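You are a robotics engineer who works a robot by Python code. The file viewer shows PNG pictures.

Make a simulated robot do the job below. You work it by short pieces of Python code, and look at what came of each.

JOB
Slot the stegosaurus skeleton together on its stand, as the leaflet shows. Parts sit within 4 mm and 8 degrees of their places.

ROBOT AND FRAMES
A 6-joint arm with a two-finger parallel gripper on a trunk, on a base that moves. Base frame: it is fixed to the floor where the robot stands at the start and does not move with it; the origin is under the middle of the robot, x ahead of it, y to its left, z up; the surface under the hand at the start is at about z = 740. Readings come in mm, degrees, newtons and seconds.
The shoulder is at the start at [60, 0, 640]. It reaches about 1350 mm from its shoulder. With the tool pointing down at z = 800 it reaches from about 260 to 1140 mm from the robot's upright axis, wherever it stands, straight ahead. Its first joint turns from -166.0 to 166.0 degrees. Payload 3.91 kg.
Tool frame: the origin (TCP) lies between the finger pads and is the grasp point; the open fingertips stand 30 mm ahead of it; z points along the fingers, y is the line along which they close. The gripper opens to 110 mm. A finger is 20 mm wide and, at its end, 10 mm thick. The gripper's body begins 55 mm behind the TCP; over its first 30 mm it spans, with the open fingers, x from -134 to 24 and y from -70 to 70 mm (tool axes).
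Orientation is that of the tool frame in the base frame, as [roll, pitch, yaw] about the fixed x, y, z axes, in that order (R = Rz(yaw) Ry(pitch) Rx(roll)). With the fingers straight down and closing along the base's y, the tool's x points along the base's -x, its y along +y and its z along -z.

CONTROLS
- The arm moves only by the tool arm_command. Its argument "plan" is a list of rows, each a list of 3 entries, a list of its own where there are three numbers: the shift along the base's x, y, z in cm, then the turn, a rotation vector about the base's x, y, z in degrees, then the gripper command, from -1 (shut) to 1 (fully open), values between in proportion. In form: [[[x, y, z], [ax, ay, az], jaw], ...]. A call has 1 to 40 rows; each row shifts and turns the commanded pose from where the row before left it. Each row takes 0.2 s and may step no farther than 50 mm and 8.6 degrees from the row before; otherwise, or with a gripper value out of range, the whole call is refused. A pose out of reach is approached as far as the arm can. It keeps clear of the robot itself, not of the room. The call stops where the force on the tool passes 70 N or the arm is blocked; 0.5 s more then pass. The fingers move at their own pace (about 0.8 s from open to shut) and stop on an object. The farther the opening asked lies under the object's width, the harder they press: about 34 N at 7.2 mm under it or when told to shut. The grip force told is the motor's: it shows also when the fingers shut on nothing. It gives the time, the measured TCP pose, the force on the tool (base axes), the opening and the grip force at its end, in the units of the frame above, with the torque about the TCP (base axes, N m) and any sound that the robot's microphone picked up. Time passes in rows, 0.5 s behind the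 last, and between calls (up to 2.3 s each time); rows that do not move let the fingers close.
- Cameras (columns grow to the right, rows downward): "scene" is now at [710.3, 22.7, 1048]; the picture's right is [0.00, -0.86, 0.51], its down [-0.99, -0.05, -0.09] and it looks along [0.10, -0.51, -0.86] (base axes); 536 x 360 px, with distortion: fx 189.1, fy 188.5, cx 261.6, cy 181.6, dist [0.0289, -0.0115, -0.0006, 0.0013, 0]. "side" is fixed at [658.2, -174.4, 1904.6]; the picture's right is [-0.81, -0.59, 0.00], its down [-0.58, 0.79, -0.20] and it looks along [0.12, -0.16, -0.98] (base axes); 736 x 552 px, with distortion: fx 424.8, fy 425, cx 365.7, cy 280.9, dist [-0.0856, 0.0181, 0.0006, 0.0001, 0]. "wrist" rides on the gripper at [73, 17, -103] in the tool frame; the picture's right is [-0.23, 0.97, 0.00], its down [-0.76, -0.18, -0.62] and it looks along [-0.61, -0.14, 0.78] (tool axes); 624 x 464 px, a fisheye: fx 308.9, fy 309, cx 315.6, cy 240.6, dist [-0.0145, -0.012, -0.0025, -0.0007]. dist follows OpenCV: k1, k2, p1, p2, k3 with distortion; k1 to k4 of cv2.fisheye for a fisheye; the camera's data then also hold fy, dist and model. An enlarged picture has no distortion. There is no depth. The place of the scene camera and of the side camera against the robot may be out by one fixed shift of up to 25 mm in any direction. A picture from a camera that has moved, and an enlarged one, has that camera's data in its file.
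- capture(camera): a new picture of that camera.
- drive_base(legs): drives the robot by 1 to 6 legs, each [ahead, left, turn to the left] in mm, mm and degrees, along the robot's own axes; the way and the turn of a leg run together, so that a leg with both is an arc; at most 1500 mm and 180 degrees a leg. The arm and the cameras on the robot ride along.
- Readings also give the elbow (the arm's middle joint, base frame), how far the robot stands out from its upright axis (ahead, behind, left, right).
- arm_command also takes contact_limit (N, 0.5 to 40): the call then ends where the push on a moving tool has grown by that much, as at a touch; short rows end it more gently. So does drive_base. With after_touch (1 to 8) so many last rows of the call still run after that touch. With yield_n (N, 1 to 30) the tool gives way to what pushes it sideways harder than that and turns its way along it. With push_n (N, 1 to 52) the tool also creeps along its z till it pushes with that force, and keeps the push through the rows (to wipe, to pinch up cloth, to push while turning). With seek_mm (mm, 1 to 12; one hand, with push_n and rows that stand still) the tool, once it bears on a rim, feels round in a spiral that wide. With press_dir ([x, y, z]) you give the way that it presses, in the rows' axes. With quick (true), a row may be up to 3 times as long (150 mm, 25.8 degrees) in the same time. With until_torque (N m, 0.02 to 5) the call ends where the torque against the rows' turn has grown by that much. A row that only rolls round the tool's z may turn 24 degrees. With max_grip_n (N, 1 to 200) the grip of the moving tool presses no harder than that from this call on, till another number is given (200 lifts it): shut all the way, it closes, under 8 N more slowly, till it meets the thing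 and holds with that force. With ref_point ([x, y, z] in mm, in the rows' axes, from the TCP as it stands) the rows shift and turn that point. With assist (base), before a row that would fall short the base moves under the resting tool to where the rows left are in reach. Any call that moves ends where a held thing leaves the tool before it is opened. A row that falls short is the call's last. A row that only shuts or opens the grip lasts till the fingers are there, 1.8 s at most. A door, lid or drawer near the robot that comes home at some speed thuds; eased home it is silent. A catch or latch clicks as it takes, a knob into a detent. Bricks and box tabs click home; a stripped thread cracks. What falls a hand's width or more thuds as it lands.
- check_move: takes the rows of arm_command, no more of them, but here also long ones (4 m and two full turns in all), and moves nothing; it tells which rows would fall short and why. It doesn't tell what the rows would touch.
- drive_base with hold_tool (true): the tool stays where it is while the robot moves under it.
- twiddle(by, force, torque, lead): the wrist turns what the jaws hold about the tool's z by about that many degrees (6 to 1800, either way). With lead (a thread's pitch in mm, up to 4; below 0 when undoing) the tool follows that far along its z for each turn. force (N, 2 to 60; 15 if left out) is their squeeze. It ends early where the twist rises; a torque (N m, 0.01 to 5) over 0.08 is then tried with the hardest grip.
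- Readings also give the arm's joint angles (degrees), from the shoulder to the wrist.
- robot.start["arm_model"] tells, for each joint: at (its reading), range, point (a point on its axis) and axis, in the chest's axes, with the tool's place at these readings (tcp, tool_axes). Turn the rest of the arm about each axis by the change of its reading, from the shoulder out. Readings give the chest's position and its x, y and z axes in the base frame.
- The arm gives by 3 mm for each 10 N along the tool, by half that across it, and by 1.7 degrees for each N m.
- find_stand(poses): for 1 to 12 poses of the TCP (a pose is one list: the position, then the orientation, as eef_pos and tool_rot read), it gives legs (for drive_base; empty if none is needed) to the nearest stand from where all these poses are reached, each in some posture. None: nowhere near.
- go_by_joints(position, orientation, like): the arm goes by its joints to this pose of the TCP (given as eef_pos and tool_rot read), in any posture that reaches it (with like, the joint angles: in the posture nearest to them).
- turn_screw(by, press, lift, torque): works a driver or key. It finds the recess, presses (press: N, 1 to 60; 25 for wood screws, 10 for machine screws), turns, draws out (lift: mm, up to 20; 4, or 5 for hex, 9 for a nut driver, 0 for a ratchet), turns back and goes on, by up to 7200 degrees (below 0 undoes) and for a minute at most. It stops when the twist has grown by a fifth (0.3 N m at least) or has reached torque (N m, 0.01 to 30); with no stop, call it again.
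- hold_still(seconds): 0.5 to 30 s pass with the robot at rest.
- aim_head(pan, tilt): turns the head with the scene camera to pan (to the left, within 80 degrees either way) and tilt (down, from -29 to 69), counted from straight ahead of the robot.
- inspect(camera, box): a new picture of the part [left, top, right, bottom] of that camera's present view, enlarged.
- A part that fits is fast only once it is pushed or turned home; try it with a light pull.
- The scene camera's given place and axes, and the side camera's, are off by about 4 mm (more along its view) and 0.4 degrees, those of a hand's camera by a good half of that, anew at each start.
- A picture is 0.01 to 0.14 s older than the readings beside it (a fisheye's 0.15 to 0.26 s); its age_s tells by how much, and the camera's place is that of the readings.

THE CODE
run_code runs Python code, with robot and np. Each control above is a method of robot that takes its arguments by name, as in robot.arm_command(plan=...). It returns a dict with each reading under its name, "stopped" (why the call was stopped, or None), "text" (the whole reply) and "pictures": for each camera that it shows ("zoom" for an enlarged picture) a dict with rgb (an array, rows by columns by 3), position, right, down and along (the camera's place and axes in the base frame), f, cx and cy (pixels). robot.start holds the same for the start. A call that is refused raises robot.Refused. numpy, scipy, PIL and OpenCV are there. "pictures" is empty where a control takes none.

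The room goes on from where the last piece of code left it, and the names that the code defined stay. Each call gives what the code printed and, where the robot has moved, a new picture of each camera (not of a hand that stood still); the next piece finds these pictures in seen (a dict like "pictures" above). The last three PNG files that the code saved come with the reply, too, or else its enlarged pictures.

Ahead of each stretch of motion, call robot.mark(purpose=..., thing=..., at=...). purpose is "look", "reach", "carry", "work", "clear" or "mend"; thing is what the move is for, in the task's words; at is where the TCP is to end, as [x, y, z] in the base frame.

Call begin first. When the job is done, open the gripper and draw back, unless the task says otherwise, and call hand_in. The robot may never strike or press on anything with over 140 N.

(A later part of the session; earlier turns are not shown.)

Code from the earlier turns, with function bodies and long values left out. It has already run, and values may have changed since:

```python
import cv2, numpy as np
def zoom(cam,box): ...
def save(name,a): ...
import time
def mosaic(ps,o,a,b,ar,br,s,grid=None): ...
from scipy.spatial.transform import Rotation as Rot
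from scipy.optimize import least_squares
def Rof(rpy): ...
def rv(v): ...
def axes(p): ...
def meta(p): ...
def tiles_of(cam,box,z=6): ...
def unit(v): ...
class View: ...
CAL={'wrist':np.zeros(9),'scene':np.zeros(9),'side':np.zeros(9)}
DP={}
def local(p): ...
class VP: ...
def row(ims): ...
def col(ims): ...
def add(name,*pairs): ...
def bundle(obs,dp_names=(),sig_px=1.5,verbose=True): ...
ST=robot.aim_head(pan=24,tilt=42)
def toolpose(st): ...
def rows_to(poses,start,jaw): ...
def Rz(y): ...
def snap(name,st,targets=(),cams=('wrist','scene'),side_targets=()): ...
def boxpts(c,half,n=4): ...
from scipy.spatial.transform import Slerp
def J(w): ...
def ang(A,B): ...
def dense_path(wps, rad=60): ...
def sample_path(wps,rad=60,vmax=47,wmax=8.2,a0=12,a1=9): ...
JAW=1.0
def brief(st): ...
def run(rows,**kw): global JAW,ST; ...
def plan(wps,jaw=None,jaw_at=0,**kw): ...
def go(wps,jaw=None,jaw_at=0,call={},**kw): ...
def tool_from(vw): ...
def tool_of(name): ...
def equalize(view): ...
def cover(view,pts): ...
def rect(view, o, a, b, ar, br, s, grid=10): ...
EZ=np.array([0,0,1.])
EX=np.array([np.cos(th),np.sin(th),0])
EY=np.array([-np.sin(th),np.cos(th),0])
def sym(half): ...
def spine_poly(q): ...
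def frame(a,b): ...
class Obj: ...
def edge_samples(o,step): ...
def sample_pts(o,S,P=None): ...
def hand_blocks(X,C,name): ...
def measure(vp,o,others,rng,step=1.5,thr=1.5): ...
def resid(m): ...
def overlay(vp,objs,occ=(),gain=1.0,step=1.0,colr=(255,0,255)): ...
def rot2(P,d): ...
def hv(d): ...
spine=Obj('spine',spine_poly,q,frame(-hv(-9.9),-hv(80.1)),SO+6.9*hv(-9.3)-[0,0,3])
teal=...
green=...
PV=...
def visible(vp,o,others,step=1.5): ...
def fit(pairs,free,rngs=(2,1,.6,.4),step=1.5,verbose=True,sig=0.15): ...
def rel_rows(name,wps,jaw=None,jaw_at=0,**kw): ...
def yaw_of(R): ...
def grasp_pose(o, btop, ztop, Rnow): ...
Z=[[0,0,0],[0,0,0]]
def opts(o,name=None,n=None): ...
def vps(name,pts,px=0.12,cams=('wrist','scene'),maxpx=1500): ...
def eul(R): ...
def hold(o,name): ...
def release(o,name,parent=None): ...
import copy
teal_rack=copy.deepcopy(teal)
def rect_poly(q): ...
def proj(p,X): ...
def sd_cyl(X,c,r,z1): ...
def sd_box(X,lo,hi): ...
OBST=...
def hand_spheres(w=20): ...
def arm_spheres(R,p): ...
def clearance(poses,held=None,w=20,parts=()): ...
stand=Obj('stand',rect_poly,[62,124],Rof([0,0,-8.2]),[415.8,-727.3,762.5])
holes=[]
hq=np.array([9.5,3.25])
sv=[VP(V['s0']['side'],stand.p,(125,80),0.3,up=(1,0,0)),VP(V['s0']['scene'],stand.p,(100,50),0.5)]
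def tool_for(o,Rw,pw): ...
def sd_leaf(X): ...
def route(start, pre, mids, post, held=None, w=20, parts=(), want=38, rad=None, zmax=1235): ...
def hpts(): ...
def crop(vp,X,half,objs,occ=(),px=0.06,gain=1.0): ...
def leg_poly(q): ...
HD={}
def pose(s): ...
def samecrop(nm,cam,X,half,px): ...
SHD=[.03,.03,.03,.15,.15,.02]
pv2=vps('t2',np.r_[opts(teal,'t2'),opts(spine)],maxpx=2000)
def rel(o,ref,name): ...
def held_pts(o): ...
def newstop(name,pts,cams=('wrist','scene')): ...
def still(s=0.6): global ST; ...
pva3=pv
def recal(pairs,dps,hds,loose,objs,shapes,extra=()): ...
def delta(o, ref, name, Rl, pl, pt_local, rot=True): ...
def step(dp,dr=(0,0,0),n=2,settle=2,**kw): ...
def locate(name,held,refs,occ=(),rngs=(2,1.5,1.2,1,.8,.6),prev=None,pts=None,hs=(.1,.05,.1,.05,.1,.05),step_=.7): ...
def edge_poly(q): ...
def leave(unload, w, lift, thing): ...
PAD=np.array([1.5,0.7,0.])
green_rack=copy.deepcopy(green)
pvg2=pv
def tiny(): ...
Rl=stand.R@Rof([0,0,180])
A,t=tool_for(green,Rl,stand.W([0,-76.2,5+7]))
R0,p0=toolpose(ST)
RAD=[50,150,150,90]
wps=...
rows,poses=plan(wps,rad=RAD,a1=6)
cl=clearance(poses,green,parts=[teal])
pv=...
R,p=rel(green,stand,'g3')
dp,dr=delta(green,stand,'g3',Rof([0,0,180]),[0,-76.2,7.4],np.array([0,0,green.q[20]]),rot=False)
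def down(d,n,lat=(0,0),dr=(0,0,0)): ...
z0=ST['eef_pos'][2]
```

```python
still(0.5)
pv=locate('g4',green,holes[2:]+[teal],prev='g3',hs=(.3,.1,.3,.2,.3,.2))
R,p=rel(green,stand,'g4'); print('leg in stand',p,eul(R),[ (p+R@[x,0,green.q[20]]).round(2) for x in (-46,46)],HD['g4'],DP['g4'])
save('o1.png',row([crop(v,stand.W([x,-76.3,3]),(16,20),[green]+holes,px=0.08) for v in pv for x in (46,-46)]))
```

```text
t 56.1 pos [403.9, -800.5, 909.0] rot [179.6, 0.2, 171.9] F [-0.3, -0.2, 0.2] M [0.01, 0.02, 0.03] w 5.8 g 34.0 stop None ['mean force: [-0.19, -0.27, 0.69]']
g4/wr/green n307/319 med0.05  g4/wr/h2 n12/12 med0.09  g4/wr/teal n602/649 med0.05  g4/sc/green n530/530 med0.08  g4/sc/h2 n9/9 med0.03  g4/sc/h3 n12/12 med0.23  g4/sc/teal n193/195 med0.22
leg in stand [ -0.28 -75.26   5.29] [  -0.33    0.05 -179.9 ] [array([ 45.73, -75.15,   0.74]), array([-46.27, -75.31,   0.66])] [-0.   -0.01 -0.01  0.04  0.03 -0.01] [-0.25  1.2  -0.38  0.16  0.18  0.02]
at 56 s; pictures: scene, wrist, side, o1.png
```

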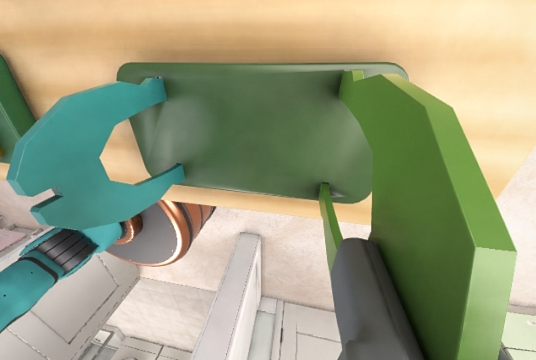

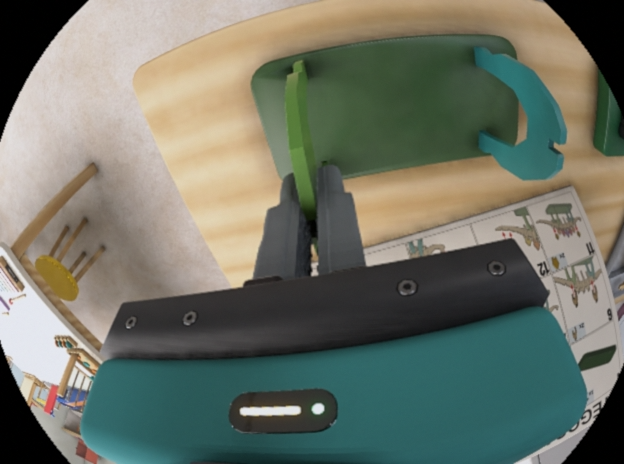

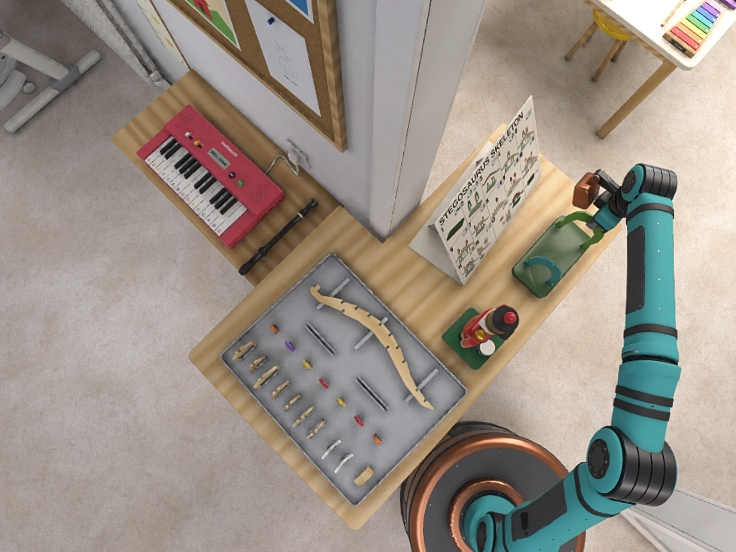

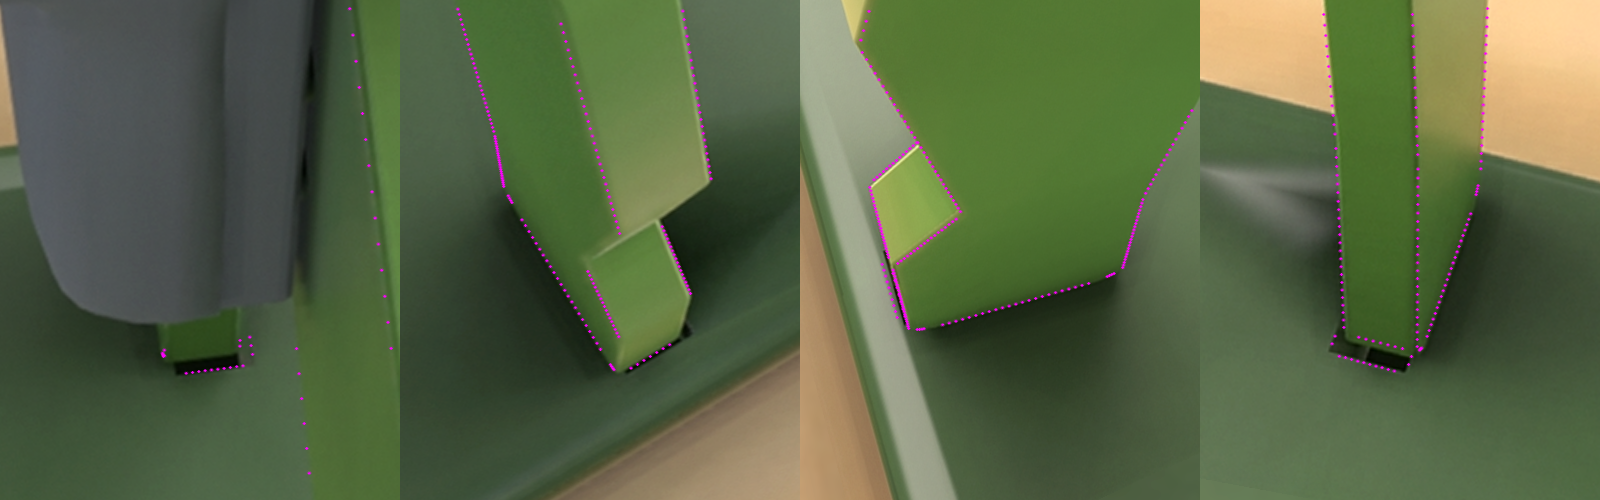

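```python
def srow(v,dr=(0,0,0)): return [stand.R@np.array(v,float)/10,np.array(dr,float),JAW]
z0=ST['eef_pos'][2]
run([srow([.2,-.7,0]),srow([0,-.5,-.9]),srow([0,-.5,-.7]),srow([0,-.4,-.6]),srow([0,.4,-1]),srow([0,.5,-1.5])]+down(16,7),contact_limit=12); print('sank',z0-ST['eef_pos'][2])
```

```text
t 59.0 pos [405.7, -800.3, 893.5] rot [179.9, 0.0, 171.8] F [1.1, 0.0, 10.7] M [-0.03, 0.14, -0.02] w 5.8 g 33.9 stop None ["joints allow a turn about the tool's z of: [230.0, -110.0]"]
sank 15.5
at 59 s; pictures: scene, wrist, side
```

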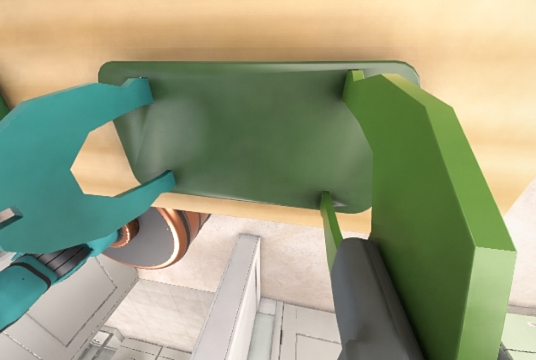

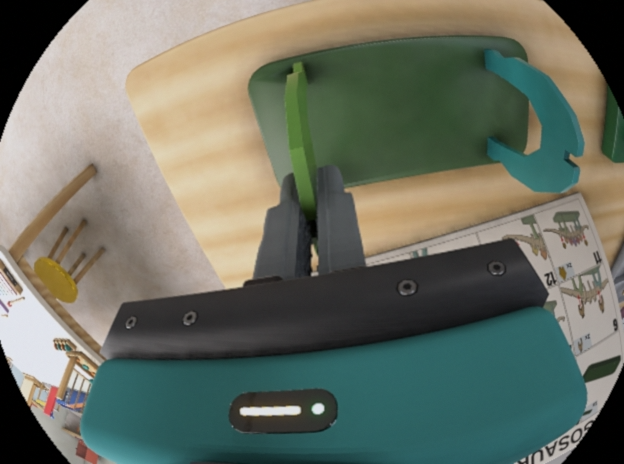

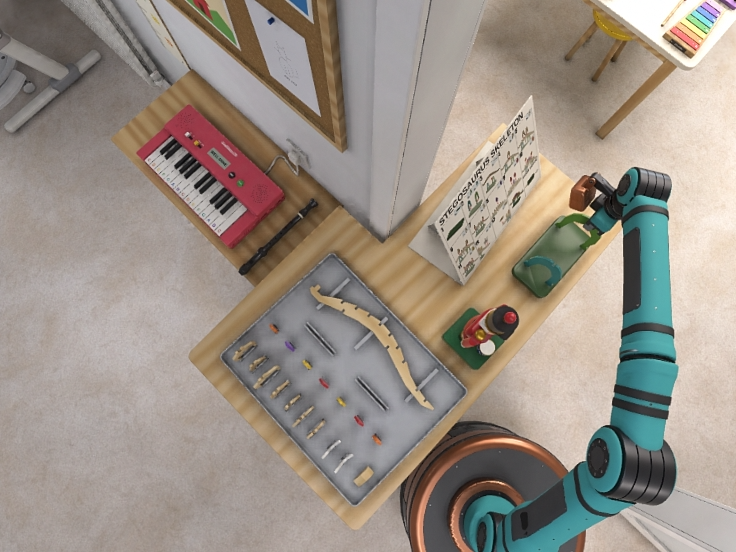

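```python
run(down(2,1)+[Z+[JAW]]*2)
green.zmin=13
pv=locate('g5',green,holes[2:]+[teal],prev='g4',hs=(.3,.1,.5,.3,.3,.2),rngs=(2.5,2,1.5,1,.6))
R,p=rel(green,stand,'g5'); print('leg in stand',p,eul(R),HD['g5'],DP['g5'])
P=spine.poly(); x,y=P[:,0],P[:,1]; cr=x*np.roll(y,-1)-np.roll(x,-1)*y; Ar=cr.sum()/2; print('area',Ar,'centroid',((x+np.roll(x,-1))*cr).sum()/6/Ar,((y+np.roll(y,-1))*cr).sum()/6/Ar)
print(P[(P[:,0]>-10)&(P[:,0]<60)])
# grasp between the 4th and 5th slot, square to the two edges
ga=np.radians(-5.7); gx=np.array([np.cos(ga),0,np.sin(ga)]); gz=np.array([0,1.,0]); Gl=np.stack([gx,np.cross(gz,gx),gz],1); gc=np.array([20,0,26.5])
Gs=spine.pose()[0]@Gl; gs=spine.W(gc)-Gs@(PAD+[0,0,19]); print(gs,eul(Gs))
# where the spine will sit on the stand
Rsp=frame([0,-1,0],[0,0,1]); zt=-11.1+teal.q[0]-teal.q[1]; zg=-11.1+green.q[0]-green.q[1]; print('notch floors',zt,zg,'spine slots',spine.q[18:22],zt-spine.q[20],zg-spine.q[21])
tiny()
```

```text
t 59.7 pos [405.6, -800.8, 893.5] rot [179.7, 0.0, 171.9] F [1.1, -0.3, 16.5] M [0.1, 0.16, -0.01] w 5.8 g 33.5 stop None ['mean force: [1.63, 0.18, 16.46]', "joints allow a turn about the tool's z of: [230.0, -110.0]"]
g5/wr/green n259/269 med0.05  g5/wr/h3 n3/9 med0.26  g5/wr/teal n609/650 med0.06  g5/sc/green n362/403 med0.04  g5/sc/h3 n9/9 med0.46  g5/sc/teal n357/398 med0.16
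leg in stand [ -0.01 -76.19 -10.99] [  -0.4    -0.01 -179.77] [-0.01 -0.01 -0.02  0.06  0.01 -0.  ] [ 1.06 -1.21  0.05  0.08 -0.01  0.2 ]
area -12025.959197862834 centroid 13.6901241245708 4.401149489699318
[[-5.18 45.22]
 [-3.58 43.62]
 [-3.58 35.22]
 [ 2.92 35.22]
 [ 2.92 43.62]
 [ 4.52 45.22]
 [32.89 43.06]
 [34.49 41.46]
 [34.49 33.06]
 [40.99 33.06]
 [40.99 41.46]
 [42.59 43.06]
 [59.97  6.81]
 [59.97 15.21]
 [53.47 15.21]
 [53.47  6.81]
 [51.87  5.21]
 [-0.35 11.54]]
[ 684.09 -264.24  778.91] [-179.82   -0.03  164.45]
notch floors 103.40813614637753 121.20912028352592 spine slots [-95.76  56.72  -2.16  15.21] 105.56647681524585 105.99632802215334
at 60 s; pictures: scene, wrist, side, x.png
```

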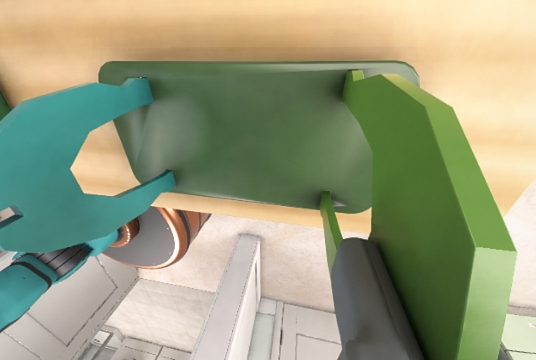

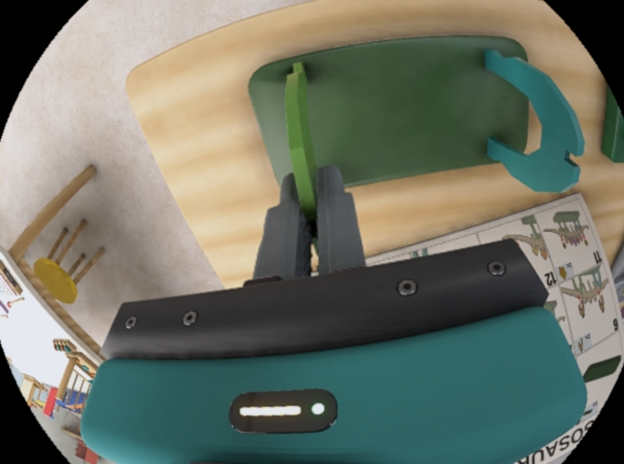

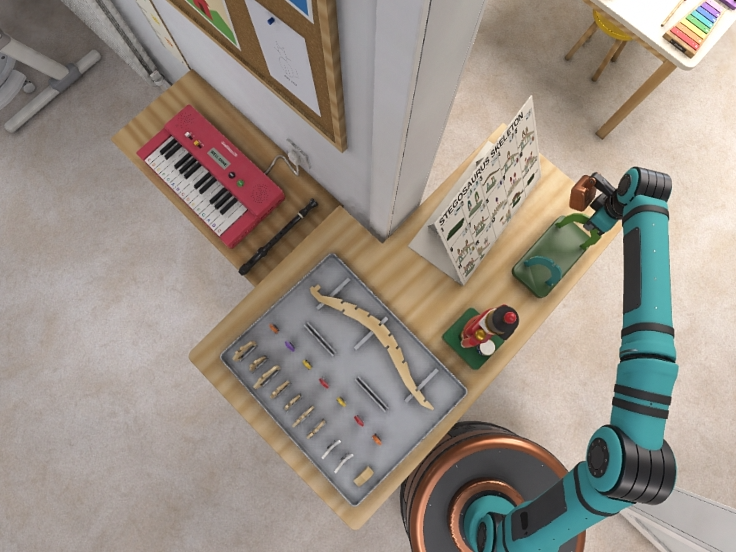

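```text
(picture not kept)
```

```python
SPO=np.array([0,-19.5,105.8])
sph=copy.deepcopy(spine); sph.R=Gl.T; sph.p=PAD+[0,0,19]-Gl.T@gc; sph.held=True
A,t=tool_for(sph,stand.R@Rsp,stand.W(SPO+[0,0,28])); print(t,eul(A))
grel=copy.deepcopy(green); release(grel,'g5',stand)
def mix(A,B,u): return Slerp([0,1],Rot.from_matrix([A,B]))(u).as_matrix()
def fl(rows): return [[list(map(float,r[0])),list(map(float,r[1])),float(r[2])] for r in rows]
for mids in ([(mix(Gs,A,.3),[640,-200,1130]),(mix(Gs,A,.75),[520,-420,1290])],[(mix(Gs,A,.5),[540,-100,1050]),(mix(Gs,A,.97),[370,-230,1030])]):
    RAD=[50,150,150,80]
    wps=route((Gs,gs),[(Gs,gs+[0,0,90])],mids,[(A,t+[-10,0,130]),(A,t)],sph,w=35,rad=RAD,zmax=1400)
    poses,T=sample_path([(Gs,gs)]+wps,rad=RAD); print(clearance(poses,sph,35,parts=[teal,grel]))
    pre=[(Rz(171),np.array([600,-450,1150.])),(Gs,gs+[0,0,90])]
    print(robot.check_move(plan=fl(rows_to(pre+poses,toolpose(ST),-1)))['text'])
tiny()
```

```text
[ 392.38 -760.49  922.58] [-90.01   5.6  -98.17]
via [[409.0, -212.0, 918.0], [271.0, -549.0, 965.0]]
({'nut': (36, 13, 65), 'leaf': (156, 1, 8), 'door': (146, 0, 17), 'teal': (8, 25, 472), 'green': (7, 25, 391)}, 825, 26)
would fall short: row 18, 19, 20, 21, 22, 23, 24, 25, 26, 27, 28 (row 18: joint 6 at its end (1 is at the shoulder); short by 8.0 mm and 2.0 degrees; another posture of the arm reaches the last pose; with assist the robot looks for a place from which the rows are in reach)
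via [[432.0, -107.0, 901.0], [318.0, -591.0, 970.0]]
({'nut': (39, 15, 7), 'leaf': (156, 1, 8), 'door': (146, 0, 17), 'teal': (8, 28, 472), 'green': (7, 28, 391)}, 825, 29)
would fall short: row 18, 19, 20, 21, 22, 23, 24, 25, 26, 27, 28, 29, 30, 31 (row 18: joint 6 at its end (1 is at the shoulder); short by 23.0 mm and 3.0 degrees; another posture of the arm reaches the last pose; with assist the robot looks for a place from which the rows are in reach)
at 60 s; pictures: scene, wrist, side, x.png
```

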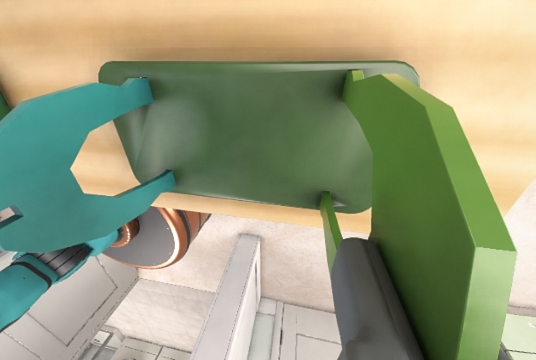

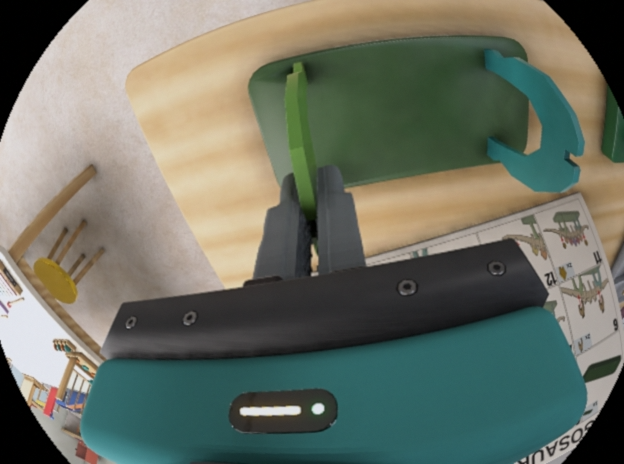

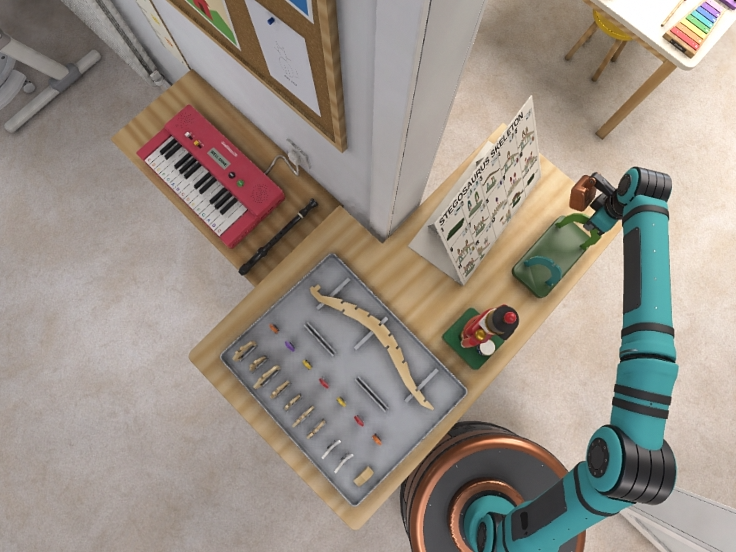

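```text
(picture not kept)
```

```python
AM=robot.start['arm_model']; JI=[0,1,3,4,5,6]
CH_R=np.array(robot.start['chest axes']).T; CH_P=np.array(robot.start['chest position'])
TA=np.array(AM['tool_axes']).T; U,_,Vt=np.linalg.svd(TA); TA=U@Vt
def fk(q,links=False):
    R=np.eye(3); t=np.zeros(3); pts=[]
    for k,j in enumerate(JI):
        a=unit(AM['axis'][j]); c=np.array(AM['point'][j]); pts.append(CH_P+CH_R@(R@c+t)); Q=rv(a*(q[k]-AM['at'][j]))
        t=t+R@(c-Q@c); R=R@Q
    out=(CH_R@R@TA,CH_P+CH_R@(R@np.array(AM['tcp'])+t))
    return out+(pts,) if links else out
def ik(R,p,q0):
    def f(q): A,t=fk(q); return np.r_[t-p,np.degrees(Rot.from_matrix(A@R.T).as_rotvec())*5]
    s=least_squares(f,q0); return s.x,round(float(np.abs(s.fun).max()),2)
def qof(st): return np.array(st['joint angles'])[JI]
for st_ in (robot.start,ST): R,p=fk(qof(st_)); print(p,eul(R),st_['eef_pos'],st_['tool_rot'])
qa,_=ik(Gs,gs+[0,0,90],[20,20,90,0,70,0]); print(qa)
for q0 in ([75,20,100,-100,75,-170],[75,20,100,70,-75,0],[75,20,100,-70,-75,0],[75,20,100,100,75,170]): print(ik(A,t,q0))
```

```text
[ 585.26   81.12 1016.97] [179.98   0.11 180.  ] [588.5, 80.9, 1014.9] [-180.0, 0.1, 180.0]
[ 403.06 -797.28  896.87] [179.91   0.18 171.87] [405.6, -800.8, 893.5] [179.7, 0.0, 171.9]
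[23.02  9.96 99.84 -0.2  70.23 -7.41]
(array([  79.97,   21.16,  101.13, -260.05,   74.7 , -208.02]), 0.0)
(array([ 79.97,  21.16, 101.13, -80.05, -74.68, -28.02]), 0.0)
(array([ 79.97,  21.16, 101.13, -80.05, -74.68, -28.02]), 0.0)
(array([ 79.97,  21.16, 101.13,  99.95,  74.7 , 151.98]), 0.0)
at 60 s; pictures: none, as the robot has not moved
```

```python
from math import comb
def bez(C,u): n=len(C)-1; return sum(comb(n,i)*((1-u)**(n-i)*u**i)[:,None]*C[i] for i in range(n+1))
def sd_stand(X,lo,hi): return sd_box((X-stand.p)@stand.R,lo,hi)
def sd_tray(X,lo,hi): return sd_box(X@np.stack([EX,EY,EZ],1),lo,hi)
print('tray coords',np.array([[950,0,0],[500,60,0],[920,-105,0],[530,-30,0]])@np.stack([EX,EY,EZ],1))
OB2={'ribs':lambda X:sd_tray(X,(460,100,700),(970,225,865)),'plates':lambda X:sd_tray(X,(500,40,700),(960,75,815))}
LIM=np.array([[-160,160],[-80,114],[6,143],[-160,160],[-111,111],[-167,167]])
def jroute(qs_pre,qs_post,mids,held,w,extra,want=38,ends=(0.08,0.92)):
    H=hand_spheres(w)
    if held is not None:
        R,p=held.rel(); L,_=sample_pts(held,edge_samples(held,10)); L=L[::5]; H=np.r_[H,np.c_[L@R.T+p,np.zeros(len(L))]]
    u=np.linspace(0,1,30)
    def build(x): return np.r_[qs_pre,x.reshape(-1,6),qs_post]
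    def res(x):
        Q=bez(build(x),u); F=[fk(q) for q in Q]; Rs=np.array([f[0] for f in F]); P=np.array([f[1] for f in F])
        X=np.einsum('nij,kj->nki',Rs,H[:,:3])+P[:,None]; A=np.array([arm_spheres(R,p)[0][4:10] for R,p in F]); X=np.concatenate([X,A[...,:3]],1); r=np.r_[H[:,3],A[0,:,3]]
        out=[np.diff(P,axis=0).ravel()*0.3,np.diff(Q,axis=0).ravel()*0.9]
        for f in list(OBST.values())+list(OB2.values()): out.append(np.maximum(want-(f(X.reshape(-1,3)).reshape(len(P),-1)-r).min(1),0)*3)
        for f,m in extra: out.append(np.maximum(m-(f(X.reshape(-1,3)).reshape(len(P),-1)-r).min(1),0)*3*((u>ends[0])&(u<ends[1])))
        out.append((np.maximum(LIM[:,0]-Q,0)+np.maximum(Q-LIM[:,1],0)).ravel()*10)
        return np.concatenate(out)
    s=least_squares(res,np.ravel(mids),max_nfev=40,diff_step=1e-3); print('cost',round(s.cost)); return bez(build(s.x),np.linspace(0,1,60))
qa0,_=ik(Gs,gs+[0,0,30],qa); qa1,_=ik(Gs,gs+[0,0,200],qa); qc0,_=ik(A,t+[0,0,15],[80,21,101,100,75,152]); qc1,_=ik(A,t+[0,0,130],qc0); print(qa1,qc1)
legs_sd=lambda X:np.minimum(sd_stand(X,(-50,72,-30),(50,80,116)),sd_stand(X,(-56,-80,-30),(56,-72,134)))
tab=lambda X:X[:,2]-765
best=[]
for mids in ([[20,-20,110,30,60,30],[70,-15,115,80,70,120]],[[25,0,70,30,70,30],[60,0,70,70,70,100]]):
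    Q=jroute([qa0,qa1],[qc1,qc0],mids,sph,35,[(legs_sd,25),(tab,25)])
    wps=[fk(q) for q in Q]+[(A,t)]
    poses,T=sample_path([(Gs,gs)]+wps,rad=10); print(clearance(poses,sph,35,parts=[teal,grel])); print(Q[::8].round().tolist(),[p.round().tolist() for R,p in poses[::4]],sep='\n')
    pre=[(Rz(171),np.array([600,-450,1150.])),(Gs,gs+[0,0,90])]
    print(robot.check_move(plan=fl(rows_to(pre+poses[:38],toolpose(ST),-1)))['text']); best.append(Q)
tiny()
```

```text
tray coords [[936.42 160.06   0.  ]
 [482.74 143.39   0.  ]
 [924.54  51.51   0.  ]
 [527.48  59.73   0.  ]]
[23.02  8.23 90.36 -0.19 81.43 -7.44] [ 79.97  16.63  93.18  96.34  72.92 164.85]
cost 2229
({'nut': (38, 16, 7), 'leaf': (37, 11, 24), 'door': (29, 9, 494), 'teal': (8, 37, 472), 'green': (7, 37, 391)}, 968, 38)
[[23.0, 12.0, 104.0, -0.0, 64.0, -7.0], [25.0, 8.0, 94.0, 2.0, 79.0, 1.0], [31.0, 5.0, 84.0, 10.0, 93.0, 24.0], [40.0, 8.0, 77.0, 24.0, 101.0, 57.0], [52.0, 14.0, 74.0, 44.0, 101.0, 92.0], [64.0, 19.0, 77.0, 65.0, 93.0, 124.0], [74.0, 21.0, 87.0, 85.0, 82.0, 147.0], [79.0, 20.0, 98.0, 98.0, 75.0, 155.0]]
[[684.0, -264.0, 791.0], [668.0, -272.0, 942.0], [624.0, -296.0, 1076.0], [608.0, -341.0, 1126.0], [604.0, -409.0, 1135.0], [596.0, -494.0, 1121.0], [572.0, -585.0, 1095.0], [523.0, -672.0, 1060.0], [447.0, -743.0, 1011.0], [392.0, -761.0, 932.0]]
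every row is in reach
cost 2243
({'nut': (37, 19, 8), 'leaf': (118, 14, 33), 'door': (28, 10, 491), 'teal': (8, 39, 472), 'green': (7, 39, 391)}, 905, 40)
[[23.0, 12.0, 104.0, -0.0, 64.0, -7.0], [24.0, 7.0, 96.0, 3.0, 73.0, -3.0], [28.0, 1.0, 90.0, 13.0, 78.0, 12.0], [37.0, -1.0, 86.0, 26.0, 80.0, 37.0], [50.0, 2.0, 85.0, 43.0, 80.0, 70.0], [63.0, 7.0, 87.0, 63.0, 78.0, 106.0], [74.0, 14.0, 92.0, 83.0, 76.0, 137.0], [80.0, 19.0, 98.0, 97.0, 74.0, 154.0]]
[[684.0, -264.0, 791.0], [681.0, -259.0, 942.0], [641.0, -271.0, 1089.0], [613.0, -316.0, 1148.0], [594.0, -378.0, 1166.0], [573.0, -453.0, 1162.0], [544.0, -533.0, 1142.0], [505.0, -615.0, 1107.0], [455.0, -693.0, 1055.0], [401.0, -755.0, 973.0]]
every row is in reach
at 60 s; pictures: scene, wrist, side, x.png
```

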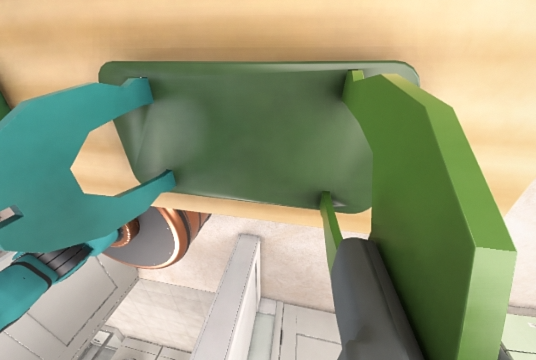

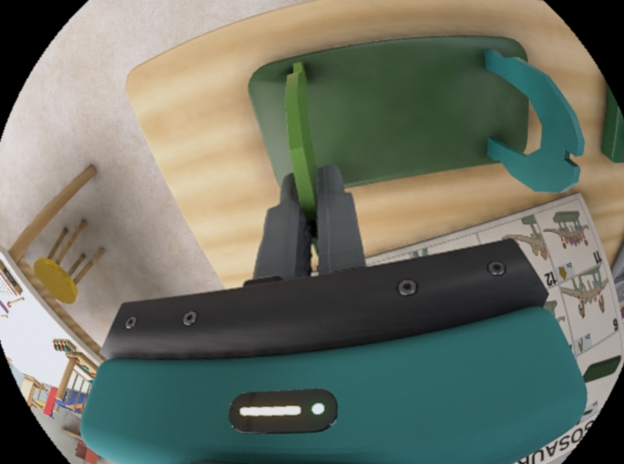

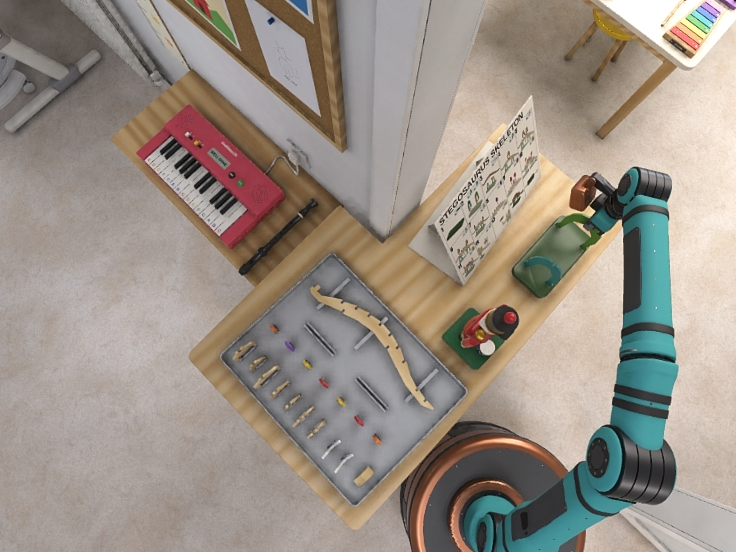

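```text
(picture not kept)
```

```python
qf0,_=ik(A,t+[0,0,15],[80,21,101,-80,-75,-28]); qf1,_=ik(A,t+[0,0,130],qf0); print(qf1)
def sweep(poses,o):
    R_,p_=o.rel(); E=np.array([[-204,0,-20],[255,0,-15]])@R_.T+p_
    return [round(float(np.linalg.norm(np.diff([R@e+p for R,p in poses],axis=0),axis=1).sum())) for e in E]
for mids in ([[25,0,95,0,30,-20],[65,0,85,-60,-50,-25]],[[25,0,70,-10,30,-20],[60,0,70,-50,-30,-25]]):
    Q=jroute([qa0,qa1],[qf1,qf0],mids,sph,35,[(legs_sd,25),(tab,25)],want=45)
    wps=[fk(q) for q in Q]+[(A,t)]
    poses,T=sample_path([(Gs,gs)]+wps,rad=10); print(clearance(poses,sph,35,parts=[teal,grel]),sweep(poses,sph)); print(Q[::6].round().tolist(),[p.round().tolist() for R,p in poses[::4]],sep='\n')
    print(robot.check_move(plan=fl(rows_to(pre+poses[:38],toolpose(ST),-1)))['text']); best.append(Q)
print(sweep([fk(q) for q in best[1]],sph))
tiny()
```

```text
[ 79.97  16.62  93.19 -83.66 -72.9  -15.15]
cost 2454
({'nut': (44, 8, 366), 'leaf': (57, 12, 375), 'door': (43, 11, 65), 'teal': (8, 27, 472), 'green': (7, 27, 391)}, 857, 28) [1446, 1106]
[[23.0, 12.0, 104.0, -0.0, 64.0, -7.0], [24.0, 9.0, 98.0, -5.0, 61.0, -5.0], [26.0, 4.0, 94.0, -13.0, 45.0, 1.0], [30.0, 1.0, 93.0, -22.0, 27.0, 8.0], [35.0, -1.0, 92.0, -30.0, 10.0, 15.0], [43.0, -0.0, 93.0, -37.0, -4.0, 18.0], [52.0, 3.0, 94.0, -46.0, -18.0, 16.0], [61.0, 7.0, 95.0, -56.0, -34.0, 8.0], [71.0, 13.0, 96.0, -67.0, -51.0, -5.0], [78.0, 18.0, 98.0, -77.0, -68.0, -18.0]]
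[[684.0, -264.0, 791.0], [715.0, -311.0, 930.0], [730.0, -387.0, 1089.0], [685.0, -476.0, 1239.0], [595.0, -629.0, 1229.0], [499.0, -739.0, 1115.0], [404.0, -764.0, 974.0]]
would fall short: row 16 (row 16: the arm can't take that pose from this posture; short by 7.0 mm and 1.0 degrees; another posture of the arm reaches the last pose; with assist the robot looks for a place from which the rows are in reach)
cost 2436
({'nut': (44, 13, 20), 'leaf': (81, 12, 375), 'door': (43, 13, 65), 'teal': (8, 29, 472), 'green': (7, 29, 391)}, 873, 30) [1339, 1182]
[[23.0, 12.0, 104.0, -0.0, 64.0, -7.0], [23.0, 9.0, 97.0, 0.0, 65.0, -8.0], [25.0, 5.0, 92.0, -1.0, 54.0, -8.0], [28.0, 2.0, 90.0, -6.0, 37.0, -10.0], [34.0, 0.0, 90.0, -15.0, 17.0, -12.0], [43.0, 0.0, 92.0, -28.0, -3.0, -14.0], [52.0, 3.0, 94.0, -43.0, -23.0, -16.0], [63.0, 7.0, 96.0, -58.0, -42.0, -18.0], [72.0, 12.0, 97.0, -71.0, -58.0, -20.0], [78.0, 18.0, 98.0, -79.0, -70.0, -23.0]]
[[684.0, -264.0, 790.0], [718.0, -283.0, 933.0], [739.0, -354.0, 1093.0], [702.0, -459.0, 1216.0], [630.0, -572.0, 1262.0], [540.0, -681.0, 1176.0], [442.0, -745.0, 1038.0], [392.0, -761.0, 931.0]]
every row is in reach
[1052, 1749]
at 60 s; pictures: scene, wrist, side, x.png
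```

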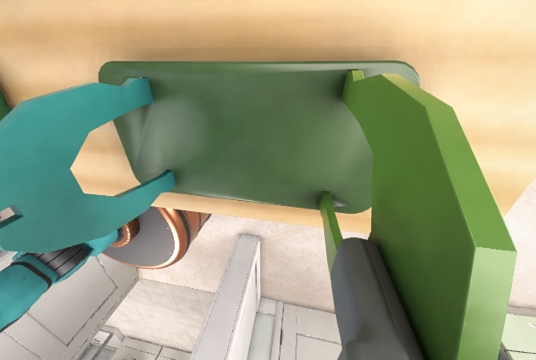

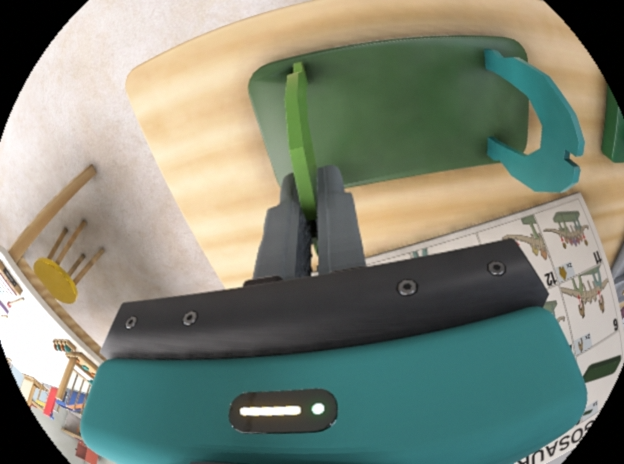

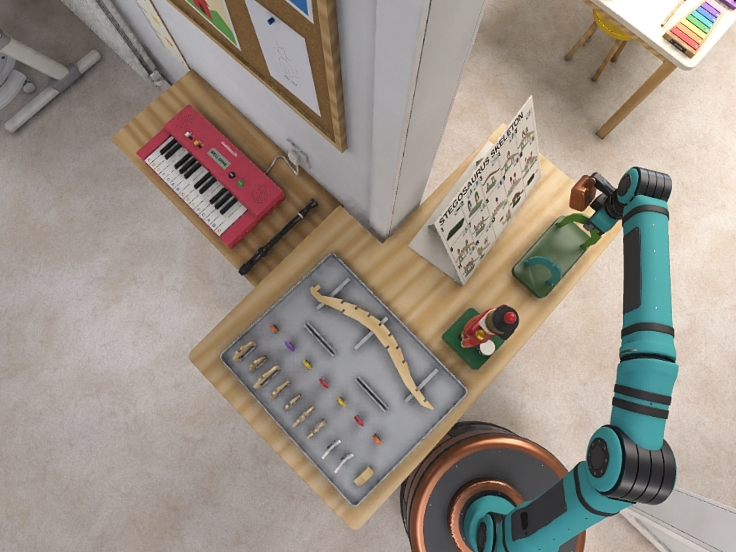

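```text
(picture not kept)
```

```python
leave([0,0,4],30,np.array([0,0,50.]),'green hind legs')
release(green,'g5',stand)
R0,p0=toolpose(ST); gq=gs+[0,0,40]; RAD=[150,150,50]
wps=route((R0,p0),[],[(Rz(170),[570,-520,1116]),(Rz(167),[640,-344,1060])],[(Gs,gq+[0,0,70]),(Gs,gq)],None,w=56,rad=RAD)
rows,poses=plan(wps,jaw=J(54),jaw_at=1,rad=RAD,a1=7); cl=clearance(poses,None,56,parts=[teal]); print(cl)
if min(v[0] for v in cl[0].values())>28:
    robot.mark(purpose='reach',thing='spine',at=[float(a) for a in gs])
    run(rows+[Z+[J(54)]]*3)
    pv=locate('p1',None,[spine],step_=1.5); print(DP['p1'],HD['p1'])
    Rt,pt=tool_of('p1'); print('grasp point in tool',Rt.T@(spine.W(gc)-pt),eul(Rt.T@Gs))
tiny()
```

```text
t 61.4 pos [402.9, -802.2, 938.4] rot [179.7, 0.5, 171.9] F [-0.4, -0.3, 1.1] M [0.01, 0.01, 0.0] w 30.4 g 0.0 stop None ["joints allow a turn about the tool's z of: [230.0, -110.0]"]
via [[604.0, -469.0, 1117.0], [667.0, -395.0, 1048.0]]
({'nut': (38, 11, 20), 'leaf': (83, 12, 16), 'door': (39, 12, 17), 'teal': (79, 2, 3)}, 1006, 22)
t 66.5 pos [686.0, -262.2, 818.1] rot [-179.5, -0.5, 164.7] F [0.1, 0.0, 0.2] M [-0.04, -0.02, 0.02] w 53.6 g 0.1 stop None ['mean force: [0.15, 0.13, -0.09]', "joints allow a turn about the tool's z of: [180.0, -160.0]"]
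p1/wr/spine n232/239 med0.09  p1/sc/spine n236/236 med0.07
[ 1.01  0.5  -1.16 -0.14 -0.29  0.08] [ 0.01  0.   -0.   -0.23  0.38  0.01]
grasp point in tool [ 2.5  -1.23 57.5 ] [-0.31 -0.12  0.31]
at 67 s; pictures: scene, wrist, side, x.png
```

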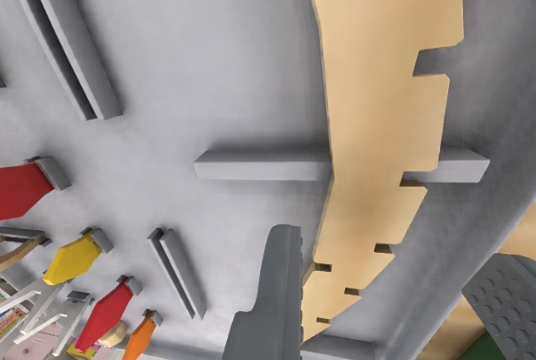

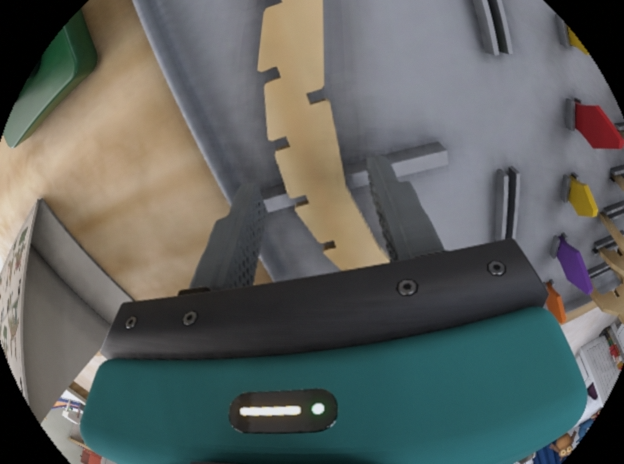

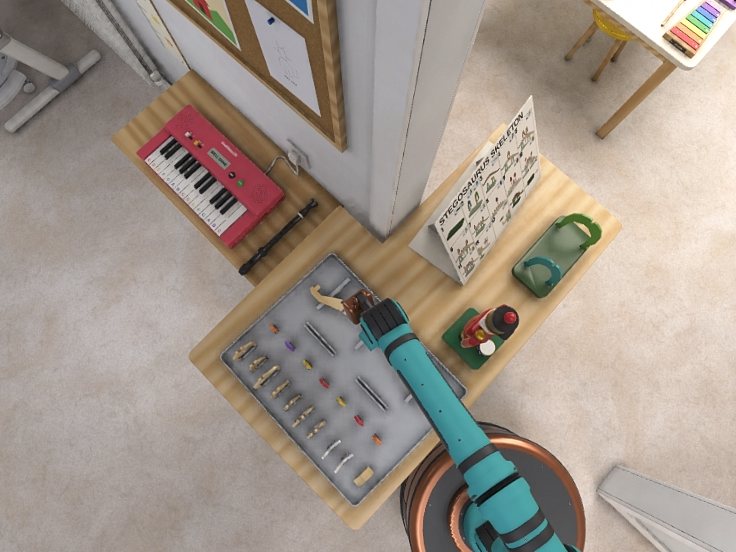

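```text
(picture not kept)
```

```python
pvp1=pv
print(ST['head pan, tilt'])
HD['p1'][:]=0; DP['p1'][:]=0
fit([(pv[0],[spine],[])],[(DP['p1'],None,[2,2,2,.15,.15,.15],0)],rngs=(2,1.5,1,.6,.4)); print(DP['p1'])
fit([(pv[1],[spine],[])],[(HD['p1'],None,[1,1,1,.3,.3,.3],0)],rngs=(2,1.5,1,.6,.4)); print(HD['p1'])
save('o1.png',row([cv2.resize(overlay(v,[spine]),None,fx=700/v.H,fy=700/v.H,interpolation=cv2.INTER_AREA) for v in pv]))
```

```text
[10.4, 30.0]
p1/wr/spine n235/237 med0.08
[ 1.27  0.31 -1.28 -0.04 -0.1   0.12]
p1/sc/spine n233/233 med0.06
[ 1.06  0.69 -0.72 -0.01  0.09  0.05]
at 67 s; pictures: o1.png
```

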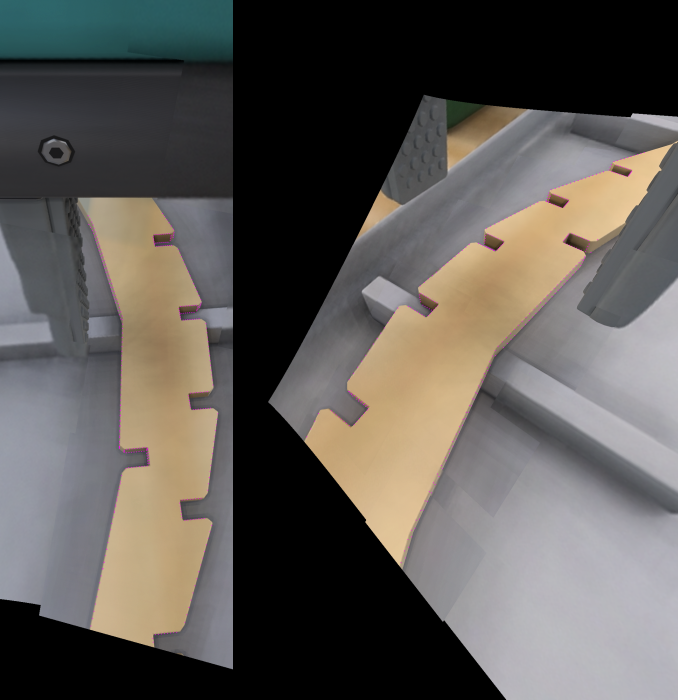

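```python
def heldcopy(o,top,e):
    c=Obj(o.name,o.fn,o.q,Rof(e),np.array(top)-Rof(e)@[0,0,o.q[0]],held=True); c.q=o.q; return c
th_=heldcopy(teal,[1.7,.7,.49],[-180,.29,-.03]); gh_=heldcopy(green,[-.27,.85,-1.54],[-179.86,.02,.09]); gh2=heldcopy(green,[-.83,.94,-1.09],[-179.67,.14,.02]); gh2.zmin=14
th2=heldcopy(teal,[1.7,.7,.49],[-180,.29,-.03]); th2.zmin=14
teal.q[20:]=[-4.6,1.5]; green.q[20:]=[-4.7,1.7]
green_rack.q=green.q; teal_rack.q=teal.q; RK=[spine,teal_rack,green_rack]
def pvs(nm,objs,hl=False): return vps(nm,np.concatenate([opts(o,nm) for o in objs]+([hpts()] if hl else [])),maxpx=2000)
HD['p1'][:]=0; HD['t1'][:]=[.6,.6,-1,0,0,0]; DP['p1'][:]=[1.01,.5,-1.16,-.14,-.29,.08]; HD['p1'][3:]=[-.23,.38,0]
CP=[(v[0],RK,[]) for v in PV.values()]+[(sv[0],holes,[])]+[(v,[spine,th2],[]) for v in pv2]+[(v,[th_]+holes,[]) for v in pva3]
CP+=[(v,[green_rack,spine],[]) for v in pvs('g1',[green_rack,spine])]+[(v,[gh2,spine],[]) for v in pvg2]+[(v,[gh_,teal]+holes,[]) for v in pvs('g3',[gh_,teal],True)]+[(v,[spine],[]) for v in pvp1]
t0=time.time()
sd=recal(CP,('t1','t2','a3','g1','g2','g3','p1'),('t2','a3','g1','g2','g3','p1'),('t1',),RK+[th_,th2,gh_,gh2,teal,stand],RK,[(hq,None,.3)]+[(h_.d,[0,2],.2) for h_ in holes])
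print(time.time()-t0,CAL,{k:(DP[k],HD[k]) for k in ('t1','t2','a3','g1','g2','g3','p1')},sep='\n')
for o in (th_,th2,gh_,gh2): print(o.p+o.R@[0,0,o.q[0]],eul(o.R))
print(teal.p,eul(teal.R),stand.p,eul(stand.R),spine.p,spine.q,sep='\n')
```

```text
s0/si/spine n615/632 med0.08  s0/si/teal n217/221 med0.09  s0/si/green n208/209 med0.08  s0/sc/spine n430/436 med0.06  s0/sc/teal n301/303 med0.08  s0/sc/green n315/318 med0.08  s0/wr/spine n364/365 med0.04  s0/wr/green n287/292 med0.09  t1/wr/spine n338/344 med0.04  t1/wr/teal n241/243 med0.04  t1/sc/spine n493/500 med0.05  t1/sc/teal n264/272 med0.04  s0/si/h0 n26/26 med0.34  s0/si/h1 n26/26 med0.21  s0/si/h2 n26/26 med0.06  s0/si/h3 n26/26 med0.10  t2/wr/spine n393/402 med0.04  t2/wr/teal n124/125 med0.04  t2/sc/spine n148/153 med0.07  t2/sc/teal n166/166 med0.04  a3/wr/teal n153/160 med0.02  a3/wr/h0 n8/8 med0.01  a3/wr/h1 n14/14 med0.01  a3/wr/h2 n26/26 med0.03  a3/wr/h3 n26/26 med0.02  a3/sc/teal n224/225 med0.04  a3/sc/h0 n13/13 med0.01  a3/sc/h1 n16/16 med0.03  a3/sc/h3 n24/25 med0.03  g1/wr/green n247/251 med0.05  g1/wr/spine n320/320 med0.04  g1/sc/green n270/271 med0.06  g1/sc/spine n303/304 med0.05  g2/wr/green n115/115 med0.03  g2/wr/spine n379/381 med0.04  g2/sc/green n189/194 med0.06  g2/sc/spine n36/36 med0.05  g3/wr/green n134/138 med0.04  g3/wr/teal n285/296 med0.05  g3/wr/h0 n1/1 med0.03  g3/wr/h2 n9/9 med0.07  g3/wr/h3 n4/4 med0.05  g3/sc/green n241/241 med0.12  g3/sc/teal n87/87 med0.16  g3/sc/h1 n4/4 med0.06  g3/sc/h2 n14/14 med0.11  g3/sc/h3 n16/16 med0.42  p1/wr/spine n233/233 med0.05  p1/sc/spine n238/238 med0.06
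19.907055854797363
{'wrist': array([ 0.41, -0.01,  0.13, -0.11, -0.01,  0.06,  0.  ,  0.  ,  0.  ]), 'scene': array([ 0.02,  0.08, -1.2 , -0.35,  0.09, -0.21,  0.  ,  0.  ,  0.  ]), 'side': array([ 0.61, -1.34, -0.36, -0.08,  0.07, -0.04,  8.77, 11.06, -2.45]), 'scene0': array([-0.97,  0.28, -0.71, -0.37,  0.06, -0.35,  9.06, 10.16, -2.53])}
{'t1': (array([ 0.15,  0.09, -1.18,  0.14,  0.02,  0.03]), array([ 0.15,  0.62, -0.67,  0.02,  0.02,  0.05])), 't2': (array([ 1.28, -0.25,  0.35, -0.02,  0.02, -0.02]), array([-0.  ,  0.  ,  0.  , -0.03, -0.02,  0.  ])), 'a3': (array([-0.5 , -0.82,  0.72, -0.03,  0.03, -0.01]), array([-0.  , -0.  , -0.  ,  0.08, -0.11,  0.  ])), 'g1': (array([-0.62,  0.62,  0.48,  0.11,  0.08, -0.04]), array([-0.  , -0.01, -0.  ,  0.02, -0.06, -0.01])), 'g2': (array([ 0.14,  1.12, -0.16,  0.07,  0.02,  0.08]), array([-0.  ,  0.  ,  0.  ,  0.04, -0.03,  0.  ])), 'g3': (array([-0.32, -0.5 , -0.03, -0.01, -0.01,  0.  ]), array([-0.  , -0.  , -0.  ,  0.11, -0.05, -0.  ])), 'p1': (array([ 0.87,  0.32, -0.98, -0.13, -0.19,  0.05]), array([ 0.01,  0.  ,  0.  , -0.22,  0.25,  0.01]))}
[2.09 0.98 0.73] [-179.92    0.18    0.04]
[1.81 0.96 0.58] [179.96   0.34  -0.12]
[-0.08  1.12 -1.57] [-179.85   -0.      0.1 ]
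[-0.43  1.26 -1.25] [-179.63    0.06    0.02]
[ -0.25  76.03 -10.82]
[  -0.19   -0.13 -179.66]
[ 415.87 -725.49  760.98]
[-0.17  0.02 -8.21]
[ 706.79 -240.45  759.81]
[-114.73  -76.59  -38.49   -0.33   37.75   75.8   113.83  189.91  223.98    2.59   18.45   29.38   35.27   33.11   23.95    9.8   -16.51  -20.65  -95.77
   56.72   -2.22   15.16 -204.02  -21.24 -197.   -183.92   -6.69 -168.39  151.77    1.67  254.92  -13.78  -19.58  224.98  -31.47  158.95  -25.14   -0.26
   11.52  -50.61    2.61 -162.15  -37.03 -191.27  -30.  ]
at 67 s; pictures: none, as the robot has not moved
```

```python
SHD=[.03,.03,.03,.25,.25,.02]; PAD=np.array([1.5,1.0,0.])
Gs=spine.pose()[0]@Gl; gs=spine.W(gc)-Gs@(PAD+[0,0,19.5])
rows=rel_rows('p1',[(Gs,gs+[0,0,18]),(Gs,gs)],vmax=14,rad=10,a0=7,a1=4)
run(rows+[Z+[JAW],Z+[-1]])
spine_tray=copy.deepcopy(spine)
newstop('p2',opts(spine)); hold(spine,'p2'); pv=vps('p2',opts(spine,'p2'),maxpx=2000)
fit([(v,[spine],[]) for v in pv],[(spine.d,None,[3,2,3,1,2,1]),(HD['p2'],None,SHD,0)],rngs=(3,2,1.5,1,.6,.4,.3)); spine.bake()
print(spine.p+spine.R@gc,eul(spine.R@Gl),HD['p2'])
save('o1.png',row([cv2.resize(overlay(v,[spine]),None,fx=600/v.H,fy=600/v.H,interpolation=cv2.INTER_AREA) for v in pv]))
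```

```text
t 68.8 pos [683.7, -265.7, 782.2] rot [179.8, 0.0, 164.0] F [0.0, 0.0, 1.6] M [-0.05, -0.07, -0.03] w 34.0 g 33.6 stop None ['mean force: [0.05, -0.1, 0.57]', "joints allow a turn about the tool's z of: [180.0, -160.0]"]
p2/wr/spine n139/140 med0.04  p2/sc/spine n79/82 med0.15
[ 2.8   1.11 21.32] [ 0.39  0.39 -0.18] [ 0.    0.    0.   -0.42  0.3   0.  ]
at 69 s; pictures: scene, wrist, side, o1.png
```

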